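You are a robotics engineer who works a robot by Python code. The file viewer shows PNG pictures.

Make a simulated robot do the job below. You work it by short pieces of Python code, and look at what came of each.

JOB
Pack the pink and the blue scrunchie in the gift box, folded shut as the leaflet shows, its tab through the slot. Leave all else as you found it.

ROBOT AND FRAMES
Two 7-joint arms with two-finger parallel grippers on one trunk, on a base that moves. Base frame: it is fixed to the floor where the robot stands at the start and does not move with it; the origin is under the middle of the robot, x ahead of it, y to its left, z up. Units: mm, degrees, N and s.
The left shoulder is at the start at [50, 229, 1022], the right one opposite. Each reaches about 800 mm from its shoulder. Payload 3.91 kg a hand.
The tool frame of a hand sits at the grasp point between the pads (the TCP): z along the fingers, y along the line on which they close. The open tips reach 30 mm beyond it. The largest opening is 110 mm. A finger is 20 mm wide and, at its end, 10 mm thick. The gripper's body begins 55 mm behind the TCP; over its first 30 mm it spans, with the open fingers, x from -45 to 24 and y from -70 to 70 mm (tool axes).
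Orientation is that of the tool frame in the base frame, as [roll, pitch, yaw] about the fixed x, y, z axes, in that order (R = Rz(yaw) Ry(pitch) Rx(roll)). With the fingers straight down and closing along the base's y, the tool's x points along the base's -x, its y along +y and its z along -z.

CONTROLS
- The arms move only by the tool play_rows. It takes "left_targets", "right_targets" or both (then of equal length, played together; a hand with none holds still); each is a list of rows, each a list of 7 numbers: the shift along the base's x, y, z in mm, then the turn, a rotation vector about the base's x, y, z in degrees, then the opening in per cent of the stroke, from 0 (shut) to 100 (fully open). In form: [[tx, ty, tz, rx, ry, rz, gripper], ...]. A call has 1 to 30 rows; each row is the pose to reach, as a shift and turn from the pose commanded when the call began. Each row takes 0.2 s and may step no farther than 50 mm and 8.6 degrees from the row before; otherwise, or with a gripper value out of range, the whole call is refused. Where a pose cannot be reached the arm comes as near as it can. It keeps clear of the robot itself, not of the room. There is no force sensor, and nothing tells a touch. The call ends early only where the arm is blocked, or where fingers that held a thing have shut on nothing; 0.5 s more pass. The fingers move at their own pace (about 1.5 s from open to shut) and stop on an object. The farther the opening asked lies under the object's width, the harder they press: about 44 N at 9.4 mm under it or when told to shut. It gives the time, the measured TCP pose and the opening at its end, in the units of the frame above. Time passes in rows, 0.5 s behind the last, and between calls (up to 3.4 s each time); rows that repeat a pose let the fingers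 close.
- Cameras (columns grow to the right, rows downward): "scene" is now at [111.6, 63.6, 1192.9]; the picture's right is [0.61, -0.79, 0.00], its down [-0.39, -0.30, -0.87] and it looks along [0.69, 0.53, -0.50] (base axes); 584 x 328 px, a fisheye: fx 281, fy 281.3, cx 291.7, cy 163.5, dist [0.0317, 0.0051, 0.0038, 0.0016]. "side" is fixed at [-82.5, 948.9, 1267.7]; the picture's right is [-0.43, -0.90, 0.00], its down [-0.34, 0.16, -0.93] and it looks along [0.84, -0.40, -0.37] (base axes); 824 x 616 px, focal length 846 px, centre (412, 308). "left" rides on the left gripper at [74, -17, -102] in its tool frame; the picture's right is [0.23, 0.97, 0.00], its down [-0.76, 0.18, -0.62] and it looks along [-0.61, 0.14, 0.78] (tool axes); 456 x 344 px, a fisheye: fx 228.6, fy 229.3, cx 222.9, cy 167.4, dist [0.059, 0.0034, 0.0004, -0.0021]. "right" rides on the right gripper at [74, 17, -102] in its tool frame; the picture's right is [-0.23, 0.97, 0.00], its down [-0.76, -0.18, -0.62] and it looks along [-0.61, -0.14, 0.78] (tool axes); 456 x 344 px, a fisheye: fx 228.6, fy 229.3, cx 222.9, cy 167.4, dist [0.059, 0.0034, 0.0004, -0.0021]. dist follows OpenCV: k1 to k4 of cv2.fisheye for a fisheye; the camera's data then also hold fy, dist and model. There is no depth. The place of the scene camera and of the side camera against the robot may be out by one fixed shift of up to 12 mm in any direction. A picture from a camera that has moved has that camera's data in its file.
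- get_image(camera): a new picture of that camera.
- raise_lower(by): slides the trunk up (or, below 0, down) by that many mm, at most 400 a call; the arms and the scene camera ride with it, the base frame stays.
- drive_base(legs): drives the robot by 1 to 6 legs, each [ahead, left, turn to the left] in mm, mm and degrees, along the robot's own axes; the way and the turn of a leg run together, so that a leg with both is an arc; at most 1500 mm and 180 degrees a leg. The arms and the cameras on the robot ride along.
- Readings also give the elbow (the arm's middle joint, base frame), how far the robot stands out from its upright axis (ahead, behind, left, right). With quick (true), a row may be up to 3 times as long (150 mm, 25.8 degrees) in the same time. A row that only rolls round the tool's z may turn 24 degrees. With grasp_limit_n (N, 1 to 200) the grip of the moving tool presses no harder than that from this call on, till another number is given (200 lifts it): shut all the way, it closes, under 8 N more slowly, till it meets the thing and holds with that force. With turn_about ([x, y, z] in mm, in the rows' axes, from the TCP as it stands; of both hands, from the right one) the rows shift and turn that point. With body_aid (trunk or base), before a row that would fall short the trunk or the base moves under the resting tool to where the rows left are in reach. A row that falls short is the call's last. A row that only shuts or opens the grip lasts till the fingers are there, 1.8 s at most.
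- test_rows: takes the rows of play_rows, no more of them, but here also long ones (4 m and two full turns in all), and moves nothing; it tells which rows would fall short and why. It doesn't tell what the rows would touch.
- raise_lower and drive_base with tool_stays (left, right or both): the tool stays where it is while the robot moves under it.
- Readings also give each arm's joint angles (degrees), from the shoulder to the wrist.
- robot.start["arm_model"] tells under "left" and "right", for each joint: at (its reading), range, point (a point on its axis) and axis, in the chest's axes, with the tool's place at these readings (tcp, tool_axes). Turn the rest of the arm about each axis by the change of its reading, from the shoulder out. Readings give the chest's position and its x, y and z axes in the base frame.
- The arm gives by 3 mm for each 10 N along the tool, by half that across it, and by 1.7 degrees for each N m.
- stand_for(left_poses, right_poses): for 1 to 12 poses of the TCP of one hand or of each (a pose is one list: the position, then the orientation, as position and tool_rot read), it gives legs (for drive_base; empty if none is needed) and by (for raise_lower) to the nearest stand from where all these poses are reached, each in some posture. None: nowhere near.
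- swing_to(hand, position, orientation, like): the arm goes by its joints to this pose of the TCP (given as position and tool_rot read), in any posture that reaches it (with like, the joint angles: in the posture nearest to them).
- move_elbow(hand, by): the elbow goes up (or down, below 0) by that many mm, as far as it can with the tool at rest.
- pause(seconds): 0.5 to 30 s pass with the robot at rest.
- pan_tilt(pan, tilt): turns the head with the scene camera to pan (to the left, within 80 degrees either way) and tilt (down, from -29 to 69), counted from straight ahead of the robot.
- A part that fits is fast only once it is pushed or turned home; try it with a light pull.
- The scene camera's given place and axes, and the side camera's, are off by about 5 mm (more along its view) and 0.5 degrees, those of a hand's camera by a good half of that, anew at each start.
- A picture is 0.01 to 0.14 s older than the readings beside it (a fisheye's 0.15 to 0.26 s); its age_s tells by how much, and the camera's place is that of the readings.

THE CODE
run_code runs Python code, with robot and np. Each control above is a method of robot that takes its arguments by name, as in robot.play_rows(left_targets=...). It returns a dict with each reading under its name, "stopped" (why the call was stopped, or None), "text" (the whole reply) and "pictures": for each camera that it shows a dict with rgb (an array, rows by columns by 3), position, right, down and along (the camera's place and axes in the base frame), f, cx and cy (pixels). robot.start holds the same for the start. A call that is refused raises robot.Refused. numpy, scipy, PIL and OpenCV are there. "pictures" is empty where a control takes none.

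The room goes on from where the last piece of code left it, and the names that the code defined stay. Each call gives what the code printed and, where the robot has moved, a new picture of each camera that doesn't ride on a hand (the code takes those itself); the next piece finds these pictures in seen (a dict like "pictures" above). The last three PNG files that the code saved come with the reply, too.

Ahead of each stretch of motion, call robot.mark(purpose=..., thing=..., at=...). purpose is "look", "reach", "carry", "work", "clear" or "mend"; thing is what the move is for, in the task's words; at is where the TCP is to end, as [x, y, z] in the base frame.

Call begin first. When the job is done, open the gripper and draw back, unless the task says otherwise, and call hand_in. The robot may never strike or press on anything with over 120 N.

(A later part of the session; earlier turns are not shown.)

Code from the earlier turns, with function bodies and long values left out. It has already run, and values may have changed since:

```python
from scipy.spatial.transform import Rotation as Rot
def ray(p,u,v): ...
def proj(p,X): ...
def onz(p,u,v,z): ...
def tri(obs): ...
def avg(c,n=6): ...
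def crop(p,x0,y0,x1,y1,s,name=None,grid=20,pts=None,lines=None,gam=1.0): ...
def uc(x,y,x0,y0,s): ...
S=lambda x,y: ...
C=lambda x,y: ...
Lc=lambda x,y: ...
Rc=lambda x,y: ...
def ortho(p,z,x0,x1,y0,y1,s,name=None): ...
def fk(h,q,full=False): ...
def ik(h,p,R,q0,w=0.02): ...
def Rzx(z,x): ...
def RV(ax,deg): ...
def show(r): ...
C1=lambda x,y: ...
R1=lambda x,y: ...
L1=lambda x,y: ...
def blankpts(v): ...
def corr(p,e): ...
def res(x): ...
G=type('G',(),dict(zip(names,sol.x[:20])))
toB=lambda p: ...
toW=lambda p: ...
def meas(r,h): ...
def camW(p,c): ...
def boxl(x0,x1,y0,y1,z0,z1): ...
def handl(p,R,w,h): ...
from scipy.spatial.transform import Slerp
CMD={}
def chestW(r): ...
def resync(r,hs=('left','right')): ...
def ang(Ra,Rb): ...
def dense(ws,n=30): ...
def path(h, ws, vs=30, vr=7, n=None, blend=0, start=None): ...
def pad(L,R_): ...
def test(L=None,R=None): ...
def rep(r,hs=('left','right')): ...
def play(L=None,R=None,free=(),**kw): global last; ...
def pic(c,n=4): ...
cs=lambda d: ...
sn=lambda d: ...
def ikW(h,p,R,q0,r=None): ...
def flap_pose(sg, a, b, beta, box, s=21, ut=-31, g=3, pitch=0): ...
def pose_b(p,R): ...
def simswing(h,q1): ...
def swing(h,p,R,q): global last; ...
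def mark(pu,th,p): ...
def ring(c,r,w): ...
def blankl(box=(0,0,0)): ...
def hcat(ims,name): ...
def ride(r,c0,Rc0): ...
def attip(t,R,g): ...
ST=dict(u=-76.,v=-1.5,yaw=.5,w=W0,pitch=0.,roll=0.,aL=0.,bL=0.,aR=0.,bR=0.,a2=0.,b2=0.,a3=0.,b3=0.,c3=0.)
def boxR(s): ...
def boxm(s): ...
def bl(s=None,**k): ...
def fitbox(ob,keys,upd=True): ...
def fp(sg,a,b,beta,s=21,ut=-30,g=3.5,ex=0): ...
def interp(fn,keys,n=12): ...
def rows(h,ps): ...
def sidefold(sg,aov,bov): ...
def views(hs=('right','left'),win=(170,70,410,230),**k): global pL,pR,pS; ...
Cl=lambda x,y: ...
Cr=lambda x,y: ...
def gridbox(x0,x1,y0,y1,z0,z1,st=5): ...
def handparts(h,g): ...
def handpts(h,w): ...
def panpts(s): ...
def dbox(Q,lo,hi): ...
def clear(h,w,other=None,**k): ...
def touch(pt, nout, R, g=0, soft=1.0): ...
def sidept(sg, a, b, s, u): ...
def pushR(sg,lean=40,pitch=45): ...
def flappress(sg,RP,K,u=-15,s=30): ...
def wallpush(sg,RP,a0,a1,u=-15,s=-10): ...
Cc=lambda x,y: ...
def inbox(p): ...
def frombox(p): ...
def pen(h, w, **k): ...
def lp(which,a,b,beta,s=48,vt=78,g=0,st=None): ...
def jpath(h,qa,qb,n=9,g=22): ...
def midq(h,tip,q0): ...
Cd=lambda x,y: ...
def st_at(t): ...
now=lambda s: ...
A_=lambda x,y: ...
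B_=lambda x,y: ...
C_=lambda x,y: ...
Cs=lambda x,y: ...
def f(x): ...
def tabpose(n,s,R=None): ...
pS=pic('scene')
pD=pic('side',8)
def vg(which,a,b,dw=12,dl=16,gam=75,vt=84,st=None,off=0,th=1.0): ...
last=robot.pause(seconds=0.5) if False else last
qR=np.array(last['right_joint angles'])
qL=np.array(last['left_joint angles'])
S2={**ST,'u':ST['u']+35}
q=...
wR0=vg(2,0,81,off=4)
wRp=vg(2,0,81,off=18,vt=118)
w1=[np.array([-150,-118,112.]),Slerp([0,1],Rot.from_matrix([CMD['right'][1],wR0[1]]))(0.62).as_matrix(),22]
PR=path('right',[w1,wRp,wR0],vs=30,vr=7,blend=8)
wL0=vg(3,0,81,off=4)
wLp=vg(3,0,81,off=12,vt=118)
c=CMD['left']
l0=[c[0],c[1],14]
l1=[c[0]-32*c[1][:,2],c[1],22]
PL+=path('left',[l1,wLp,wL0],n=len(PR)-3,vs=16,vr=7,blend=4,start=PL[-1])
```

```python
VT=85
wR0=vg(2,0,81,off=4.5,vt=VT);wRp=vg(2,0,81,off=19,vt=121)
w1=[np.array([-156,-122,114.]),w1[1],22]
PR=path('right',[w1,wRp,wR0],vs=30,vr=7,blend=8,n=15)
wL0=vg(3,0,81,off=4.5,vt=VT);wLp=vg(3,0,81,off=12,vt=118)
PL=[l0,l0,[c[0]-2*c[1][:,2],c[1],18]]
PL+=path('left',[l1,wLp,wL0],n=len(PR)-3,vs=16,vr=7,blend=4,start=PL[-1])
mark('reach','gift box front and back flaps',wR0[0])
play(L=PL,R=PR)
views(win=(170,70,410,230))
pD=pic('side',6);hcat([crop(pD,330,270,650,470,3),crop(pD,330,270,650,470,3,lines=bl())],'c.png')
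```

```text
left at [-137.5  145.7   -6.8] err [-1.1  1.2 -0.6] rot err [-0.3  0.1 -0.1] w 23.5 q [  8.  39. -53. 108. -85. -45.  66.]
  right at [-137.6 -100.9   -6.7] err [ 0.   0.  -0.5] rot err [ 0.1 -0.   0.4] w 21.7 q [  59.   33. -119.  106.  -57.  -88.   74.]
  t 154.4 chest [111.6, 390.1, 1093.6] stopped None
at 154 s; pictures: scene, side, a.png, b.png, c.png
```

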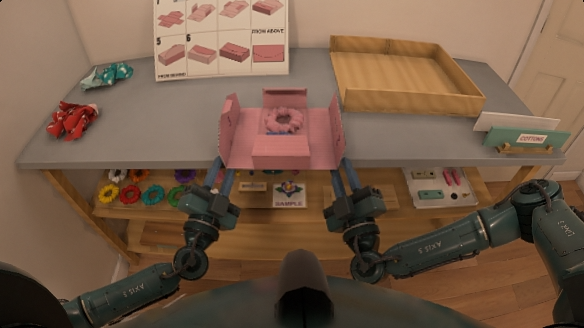

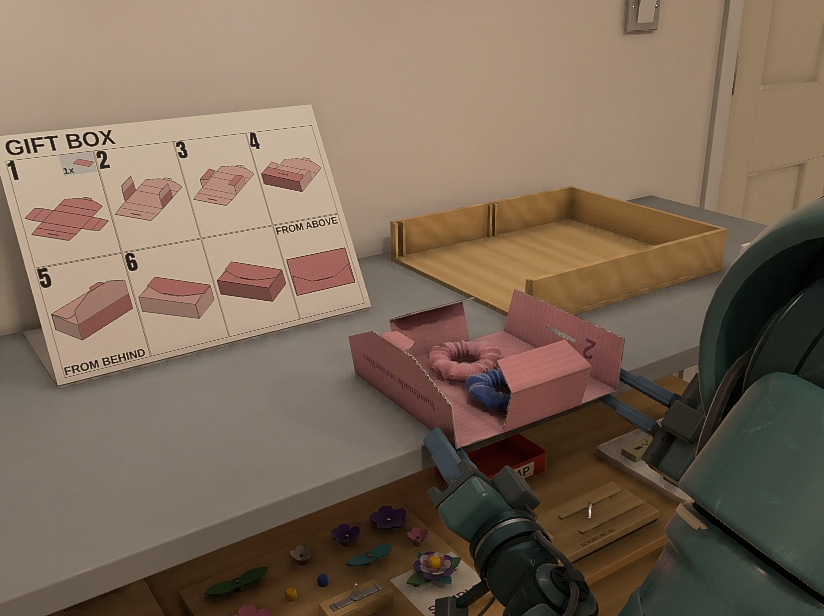

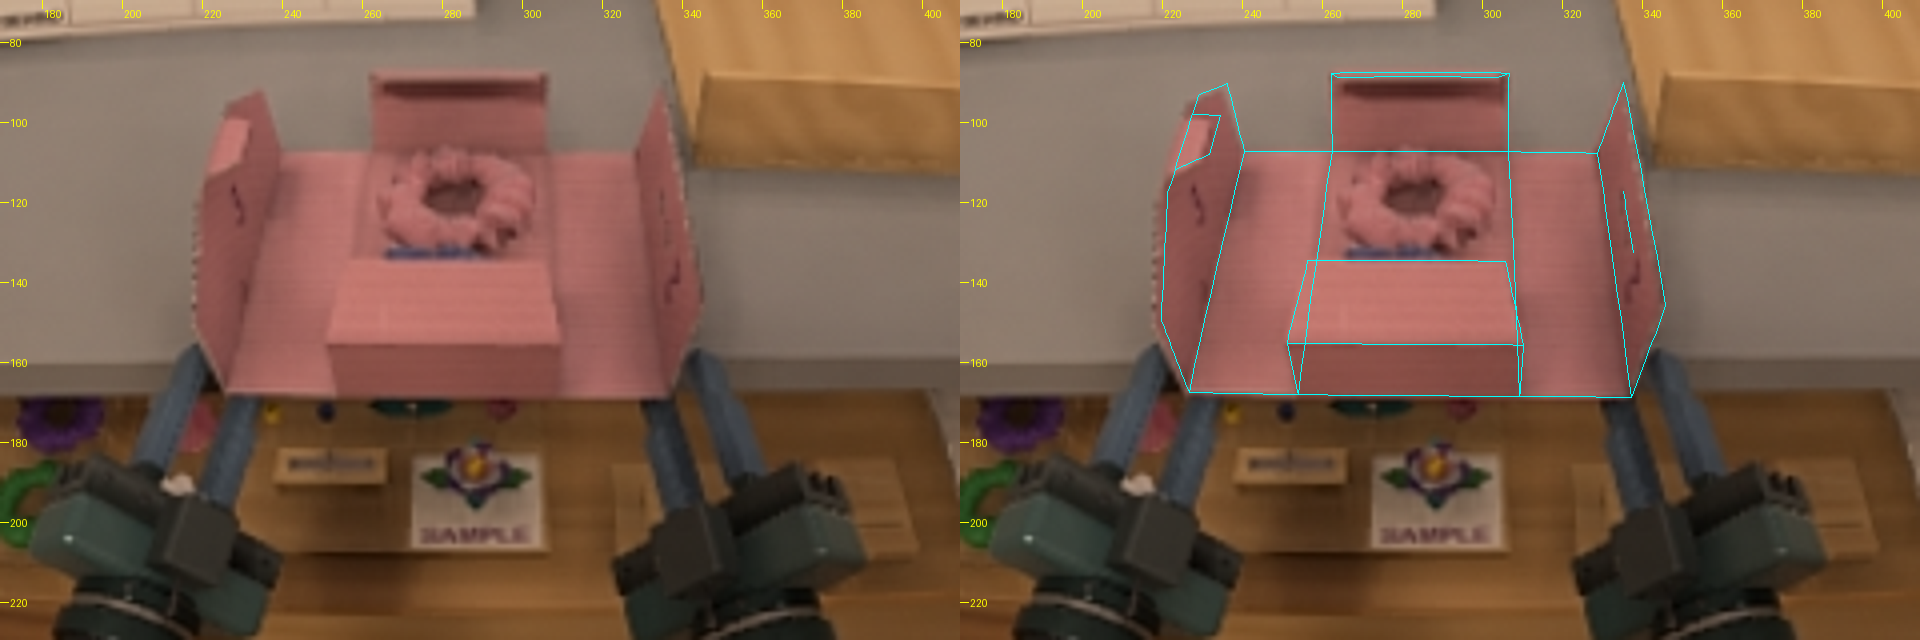

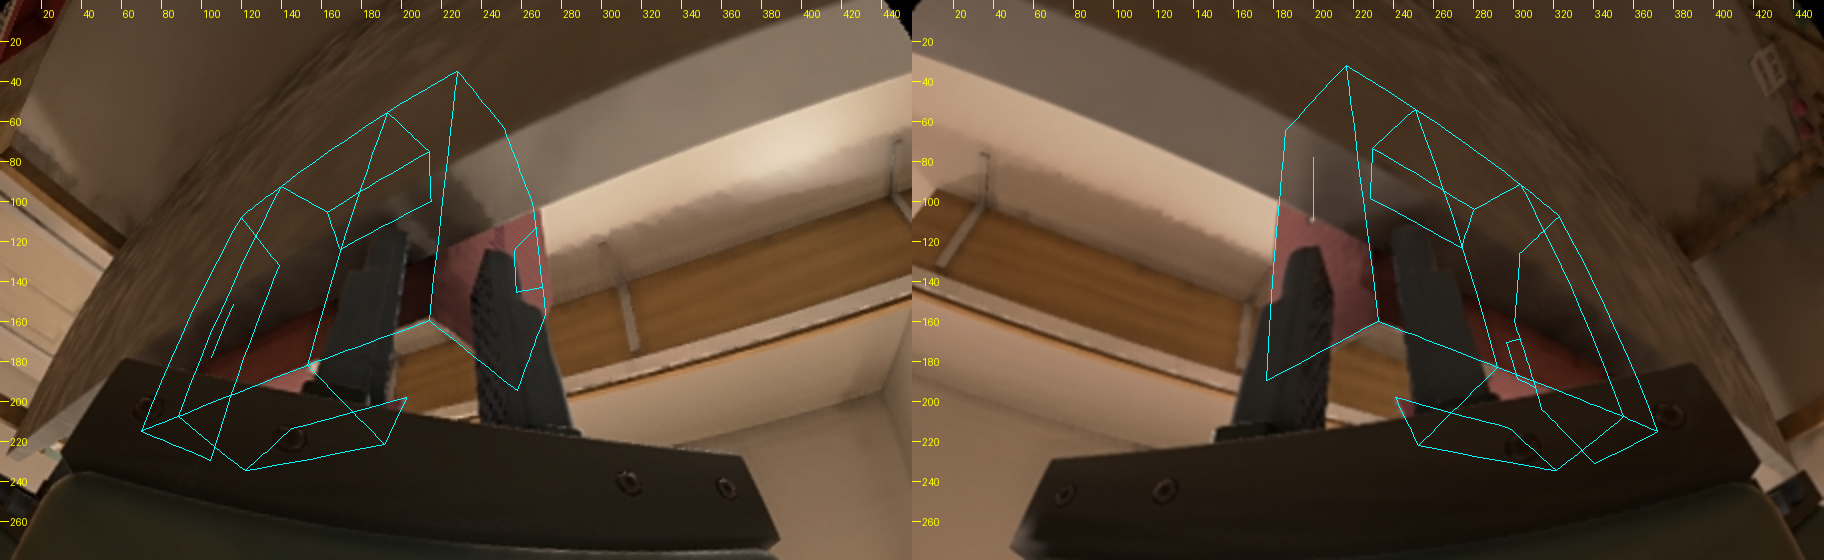

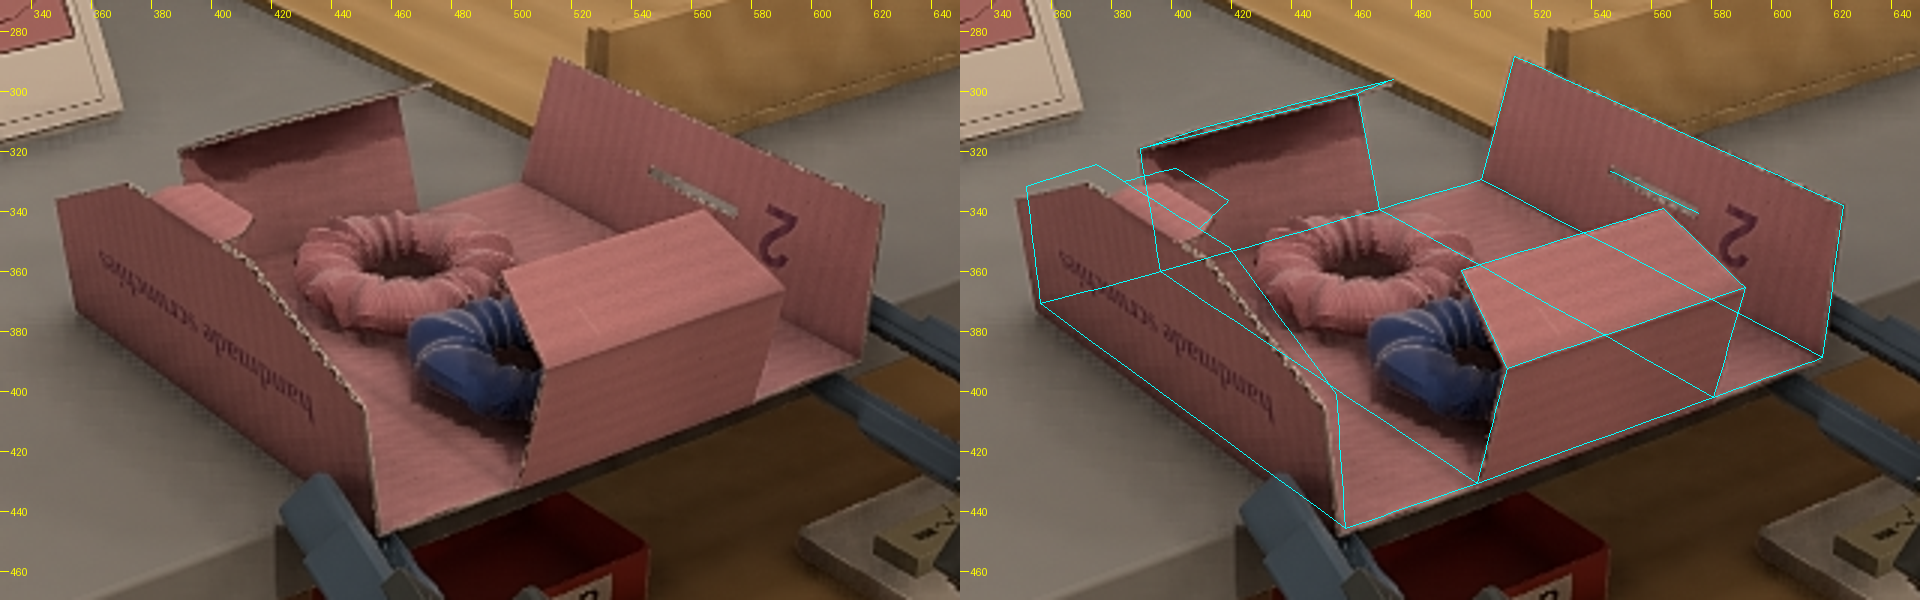

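```python
U=lambda x,y:uc(x,y,330,270,3)
ob=[(pD,k,U(*xy)) for k,xy in dict(f3R=(58,199),c3R=(77,308),c3L=(380,533),f3L=(363,405),f2R=(554,58),f2L=(884,206),c2L=(861,359),c2R=(521,182),slotR=(650,171),slotL=(738,214),tipR=(203,185),tipL=(254,218)).items()]
V=lambda x,y:uc(x,y,170,70,4)
ob+=[(pS,k,V(*xy)) for k,xy in dict(c3R=(280,152),c2R=(636,152),c3L=(226,394),c2L=(671,398),f3R=(262,91),f2R=(661,89),f2L=(703,305),f3L=(195,323)).items()]
ST['a3']=0
fitbox(ob,['u','v','yaw','b2','b3','c3','w'],upd=False)
fitbox(ob,['u','v','yaw','b2','b3','c3'])
ST0=dict(ST)
bF=lambda a:np.interp(a,[0,8,20,40,55,70,90],[86,91,94,93,90,87,85])
def seq(which,As,du,gams,bs=None,dls=None):
    n=len(As);bs=bF(As) if bs is None else bs;dls=[16]*n if dls is None else dls
    return [vg(which,a,b,12,dl,gm,VT,st={**ST0,'u':ST0['u']+d}) for a,b,dl,gm,d in zip(As,bs,dls,gams,du)]
As=np.array([0,2,6,11,17,23,29,34,38,40]);du=np.interp(As,[0,17,40],[0,0,0])
PL=seq(3,As,du,np.interp(As,[0,15,40],[75,75,70]));PR=seq(2,As,du,np.interp(As,[0,15,40],[75,75,64]))
for x in PL+PR: x[2]=21.7
for a,l,r in zip(As,PL,PR):
    k=dict(a2=a,a3=a,b2=bF(a),b3=bF(a));print(a,l[0],clear('left',l,other=r,**k).split('; tray')[0],'|',r[0],clear('right',r,other=l,**k).split('; leaf')[0])
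test(L=PL,R=PR)
```

```text
{'u': -25.7, 'v': 22.5, 'yaw': 89.7, 'b2': 79.0, 'b3': 81.3, 'c3': 96.3, 'w': 0.5} res [-0.5, -1.8, 0.4, 0.1, 0.8, 0.3, 0.7, -0.4, 0.1, -0.0, -0.4, 0.6, -0.1, 0.3, -0.3, -0.1, -0.2, 0.7, -0.3, 0.7, -0.6, 0.0, 0.1, 0.0, 0.7, 0.3, -0.1, 0.6, 0.2, 0.1, -0.6, 0.1, -0.4, -1.3, 0.6, -1.4, 0.5, 0.6, -0.6, 0.1]
{'u': -26.3, 'v': 22.9, 'yaw': 89.7, 'b2': 79.2, 'b3': 81.4, 'c3': 97.0} res [-0.5, -2.0, 0.4, -0.1, 0.8, 0.3, 0.7, -0.6, 0.1, -0.2, -0.2, 0.4, 0.1, 0.2, -0.3, -0.2, -0.2, 0.6, -0.2, 0.5, -0.6, 0.0, 0.2, 0.0, 0.5, 0.3, -0.2, 0.5, -0.1, 0.2, -0.8, 0.1, -0.6, -1.3, 0.4, -1.5, 0.3, 0.6, -0.9, 0.1]
0 [-137.1  142.9   -2.3] fing-w3 1; body-w3 67; wrist-w3 122; cam-w3 137; table 7 | [-138.5  -95.7   -2.3] fing-w2 1; body-w2 67; wrist-w2 122; cam-w2 137; table 8; tray 173
2 [-137.1  142.9    0.1] fing-w3 2; body-l3 67; wrist-w3 122; cam-l3 137; table 7 | [-138.5  -95.8    0.1] fing-l2 2; body-l2 67; wrist-w2 122; cam-l2 137; table 8; tray 173
6 [-137.1  142.7    5. ] fing-w3 2; body-l3 67; wrist-w3 122; cam-l3 137; table 7 | [-138.5  -95.6    5. ] fing-l2 1; body-l2 67; wrist-w2 122; cam-l2 137; table 8; tray 173
11 [-137.1  142.1   10.8] fing-l3 2; body-l3 67; wrist-w3 122; cam-l3 137; table 7 | [-138.5  -94.9   10.8] fing-l2 1; body-w2 67; wrist-w2 122; cam-w2 137; table 8; tray 173
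17 [-137.   140.8   17.5] fing-l3 2; body-w3 67; wrist-w3 122; cam-w3 137; table 6 | [-138.2  -93.8   17.4] fing-l2 1; body-w2 67; wrist-w2 122; cam-w2 137; table 8; tray 173
23 [-136.6  139.2   23.8] fing-l3 2; body-l3 67; wrist-l3 122; cam-l3 137; table 7 | [-137.4  -92.9   23.7] fing-l2 1; body-w2 67; wrist-w2 121; cam-w2 137; table 7; tray 173
29 [-136.3  137.    29.9] fing-l3 2; body-w3 67; wrist-w3 121; cam-w3 137; table 11 | [-136.5  -91.4   29.8] fing-l2 1; body-l2 67; wrist-l2 121; cam-l2 138; table 11; tray 173
34 [-136.   134.8   34.8] fing-l3 2; body-w3 67; wrist-w3 121; cam-w3 137; table 15 | [-135.7  -89.6   34.8] fing-l2 1; body-w2 66; wrist-w2 121; cam-w2 138; table 15; tray 173
38 [-135.7  132.7   38.6] fing-l3 2; body-l3 67; wrist-l3 121; cam-l3 138; table 18 | [-135.   -87.9   38.7] fing-l2 1; body-w2 66; wrist-w2 121; cam-w2 139; table 18; tray 173
40 [-135.6  131.5   40.5] fing-l3 2; body-w3 67; wrist-w3 121; cam-w3 138; table 20 | [-134.7  -86.9   40.7] fing-l2 1; body-l2 66; wrist-l2 120; cam-l2 139; table 20; tray 173
every row is in reach
at 154 s; pictures: scene, side
```

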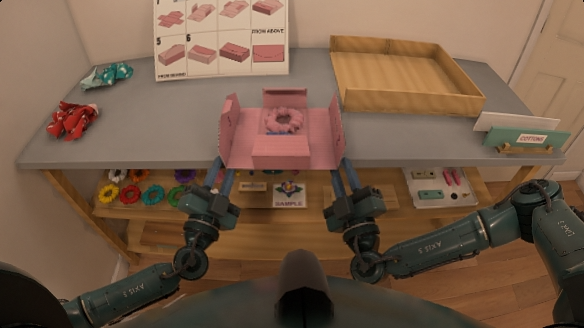

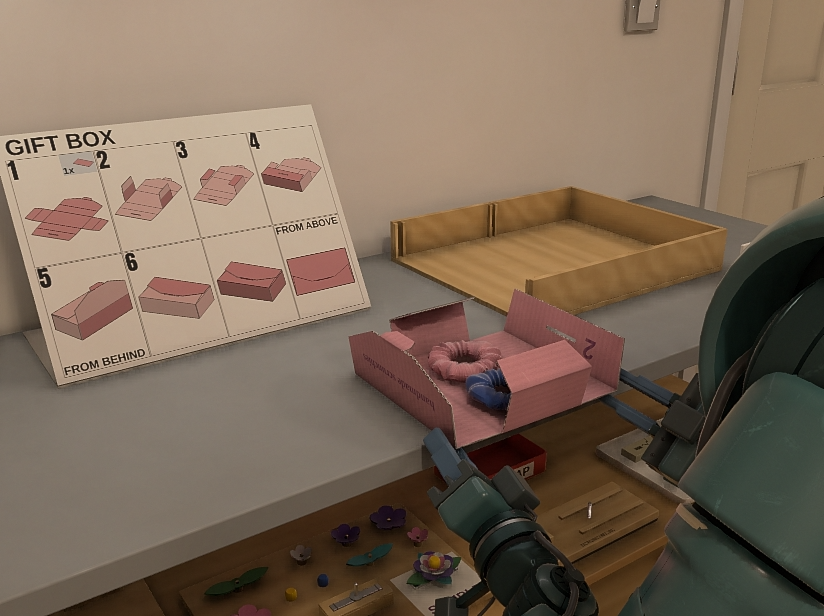

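```python
pD=pic('side',12);pS=pic('scene',12)
hcat([crop(pD,340,315,440,385,9),crop(pD,340,315,440,385,9,lines=bl(c3=83))],'a.png')
hcat([crop(pS,205,82,255,132,16),crop(pS,205,82,255,132,16,lines=bl(c3=83))],'b.png')
```

```text
at 154 s; pictures: a.png, b.png
```

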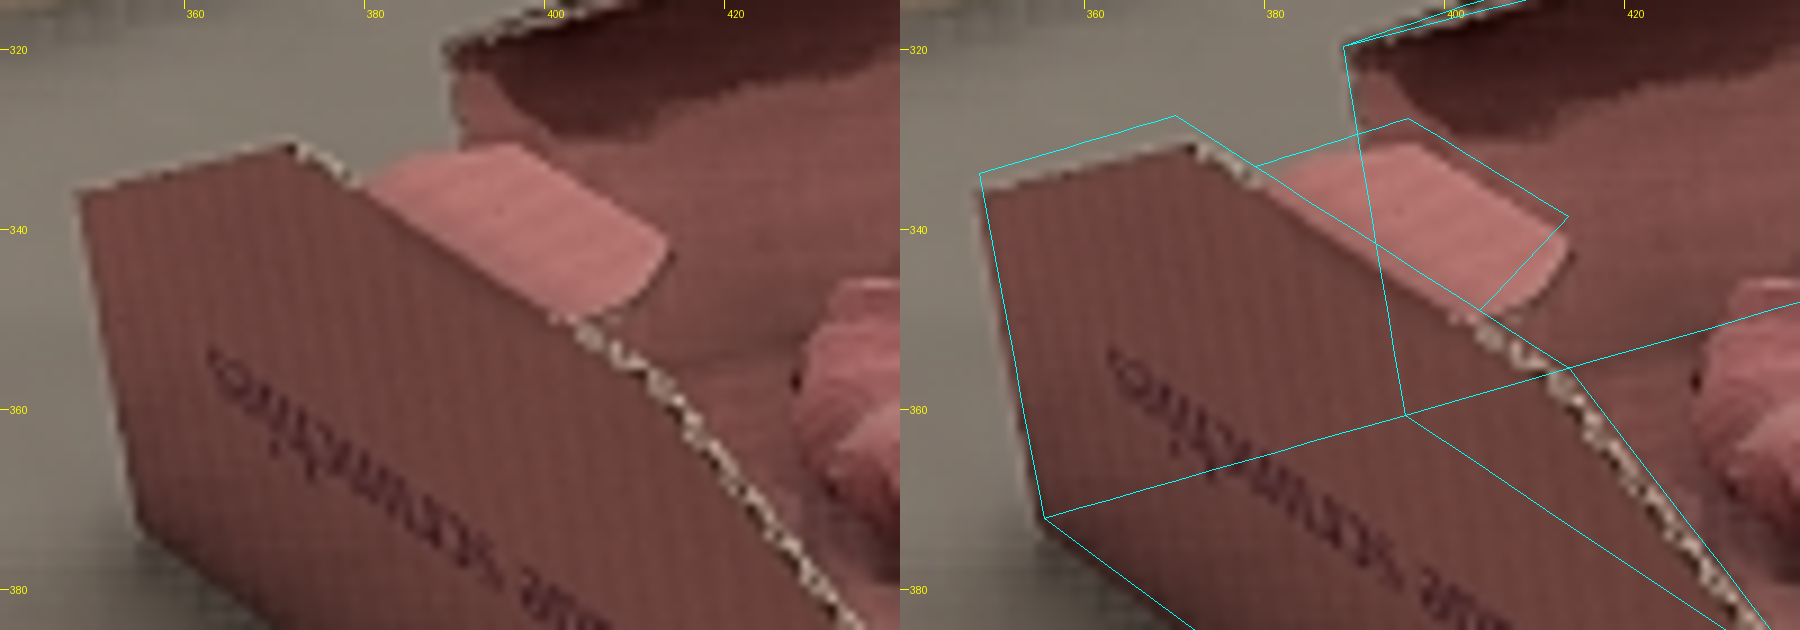

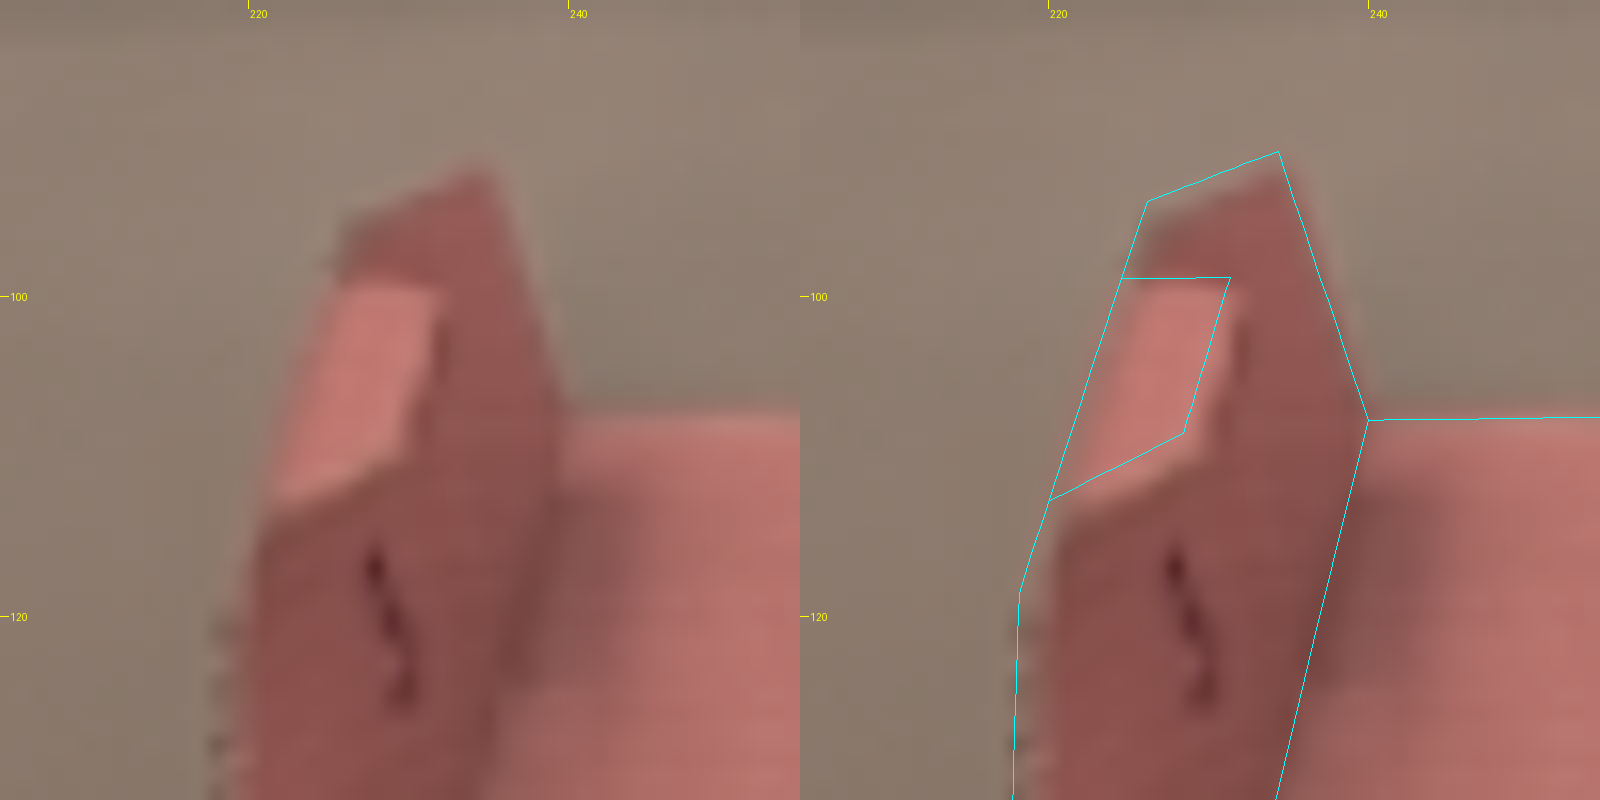

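```python
G.l3=80.5;G.s3=50.6;ST['c3']=85;ST['w']=0.7
mark('work','gift box front and back flaps',PR[-1][0])
play(L=PL,R=PR)
ST.update(a2=40,a3=40,b2=93,b3=93)
def side(win=(330,240,650,460),**k):
    global pD
    pD=pic('side',6);hcat([crop(pD,*win,3),crop(pD,*win,3,lines=bl(**k))],'c.png')
views(win=(170,60,410,220));side()
```

```text
left at [-135.4  132.    40. ] err [ 0.2  0.5 -0.5] rot err [-0.   0.2  0. ] w 20.9 q [ 21.  50. -60. 122. -49. -41.  -1.]
  right at [-135.9  -85.9   39.4] err [-1.2  1.  -1.3] rot err [-0.1 -0.1 -0.2] w 21.7 q [  76.   42. -124.  120.  -45.  -68.   27.]
  t 156.7 chest [111.7, 390.1, 1093.5] stopped None
at 157 s; pictures: scene, side, a.png, b.png, c.png
```

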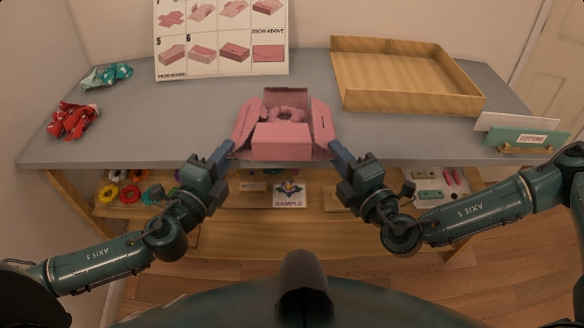

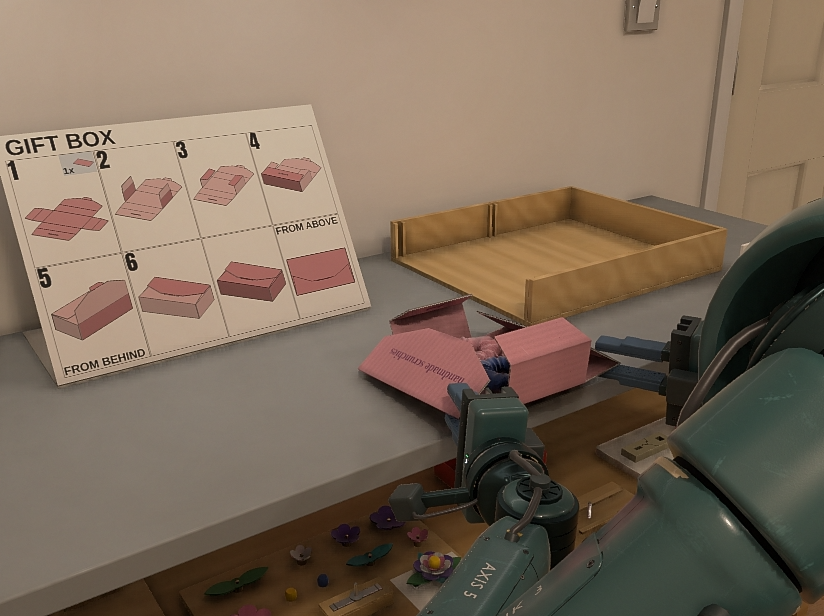

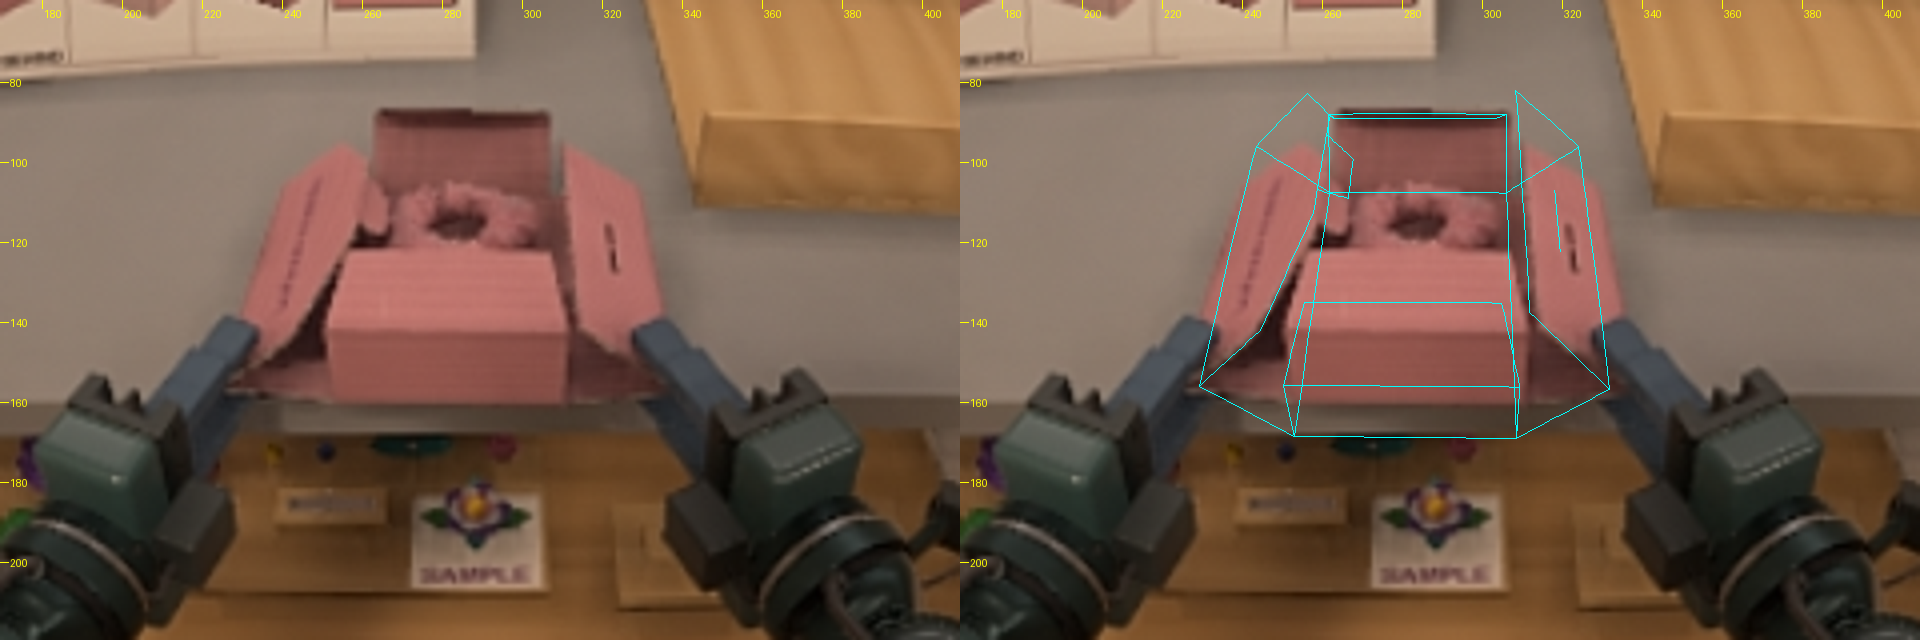

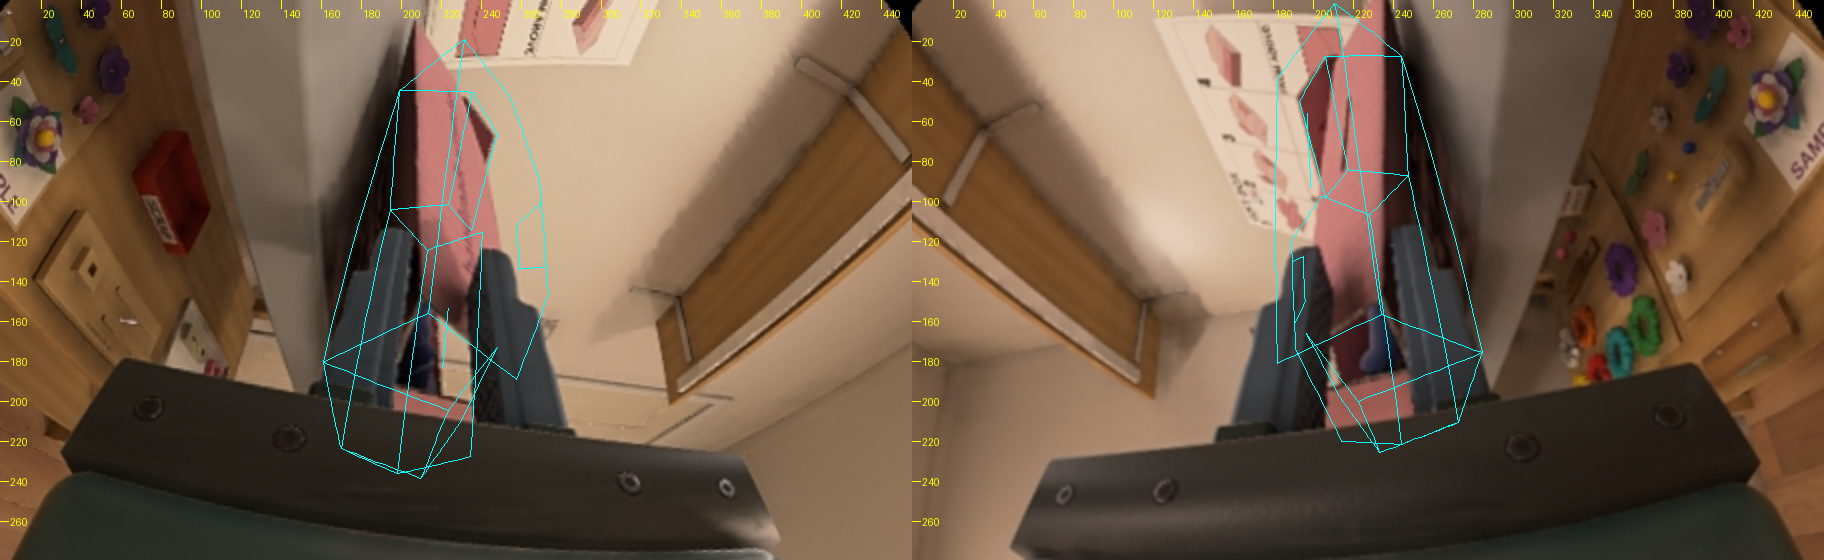

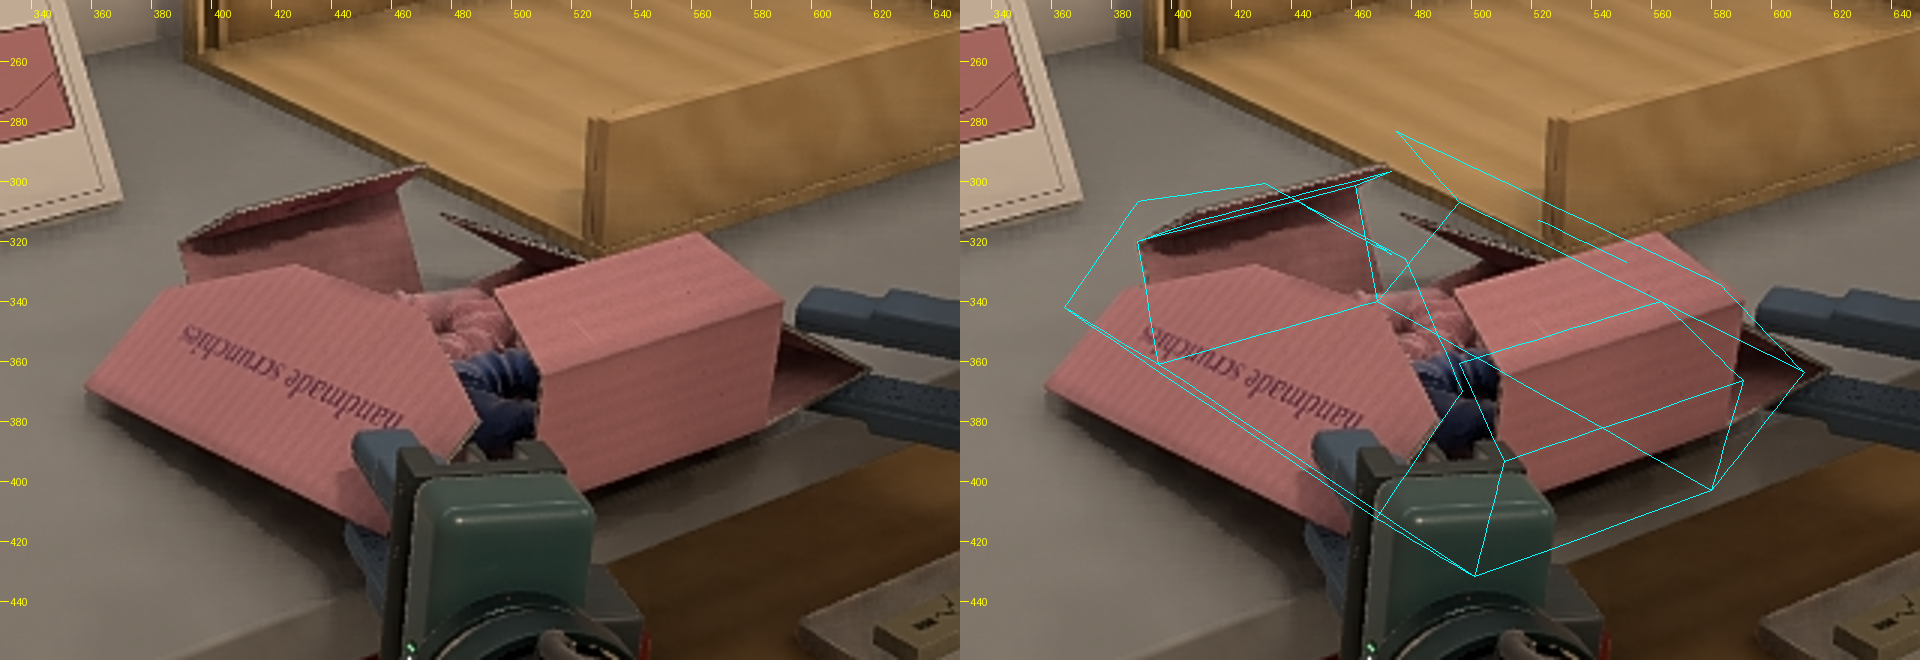

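```python
U=lambda x,y:uc(x,y,330,240,3)
ob=[(pD,k,U(*xy)) for k,xy in dict(f3R=(166,291),c3R=(86,386),f3L=(479,422),g3R=(296,264),f2R=(441,214),c2L=(870,369),LwF=(783,301),LwB=(542,376),L1F=(699,233),L1B=(496,289),baseFL=(768,423),RwB=(181,243),RwF=(398,188),R1F=(427,166)).items()]
V=lambda x,y:uc(x,y,170,60,4)
ob+=[(pS,k,V(*xy)) for k,xy in dict(c3R=(285,186),c2R=(637,189),c3L=(229,388),c2L=(665,390),f3R=(341,144),f2R=(564,145),f2L=(579,328),baseFL=(561,403),baseBL=(331,401),LwF=(567,331),LwB=(327,330),L1F=(549,252),L1B=(348,251)).items()]
ST.update(a2=10,a3=10,b2=130,b3=130,roll=8,w=15)
fitbox(ob,['u','v','w','yaw','roll','pitch','a2','a3','b2','b3'])
views(win=(170,60,410,220));side()
for h in ['left','right']:
    p,R=meas(last,h);g=last[h+'_width']
    for sy in(-1,1): print(h,boxR(ST).T@(p+R@np.array([-9.5,sy*g/2,30])-[ST['u'],ST['v'],ST['w']]))
B=boxm(ST)
for k in ['c2L','c3L','f2L','f3L','tipL','baseFR','baseFL']: print(k,boxR(ST).T@(B[k]-[ST['u'],ST['v'],ST['w']]),B[k])
```

```text
{'u': -28.2, 'v': 20.8, 'w': 14.2, 'yaw': 89.5, 'roll': 7.8, 'pitch': -0.7, 'a2': 8.8, 'a3': 3.8, 'b2': 138.8, 'b3': 138.5} res [0.3, -0.1, -0.1, 0.6, 1.0, -1.0, -0.3, -0.1, 0.2, 0.1, 0.8, -0.5, -0.0, 0.5, 0.1, -0.6, -1.1, 0.3, -1.1, 0.1, -1.6, 0.7, -0.6, -0.5, -0.6, 0.4, 0.5, -1.1, -0.1, 0.8, 0.6, -0.3, -2.6, 0.9, 3.6, 0.6, 1.0, 0.2, -0.2, -0.1, 0.2, 0.1, 0.5, 0.2, 0.4, -0.4, 0.2, 1.0, -0.9, 0.2, 0.1, 0.6, -0.1, 0.1]
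left [92.1 84.2  1.3]
left [90.8 86.9 21.9]
right [-84.7  87.9  23.7]
right [-86.7  84.9   2.3]
c2L [-110.6  101.3    8.5] [-128.4  -89.1   35. ]
c3L [111.1 101.3   3.7] [-127.   132.6   32.9]
f2L [-61.1  95.   40. ] [-117.5  -40.1   65.9]
f3L [ 71.1 101.3  34.6] [-123.2   92.2   63.1]
tipL [35.5 17.2 40. ] [-39.5  55.9  56.6]
baseFR [ -55.3 -101.3    0. ] [ 71.6 -35.3  -0.2]
baseFL [-55.3 101.3  -0. ] [-129.1  -33.8   27.2]
at 157 s; pictures: a.png, b.png, c.png
```

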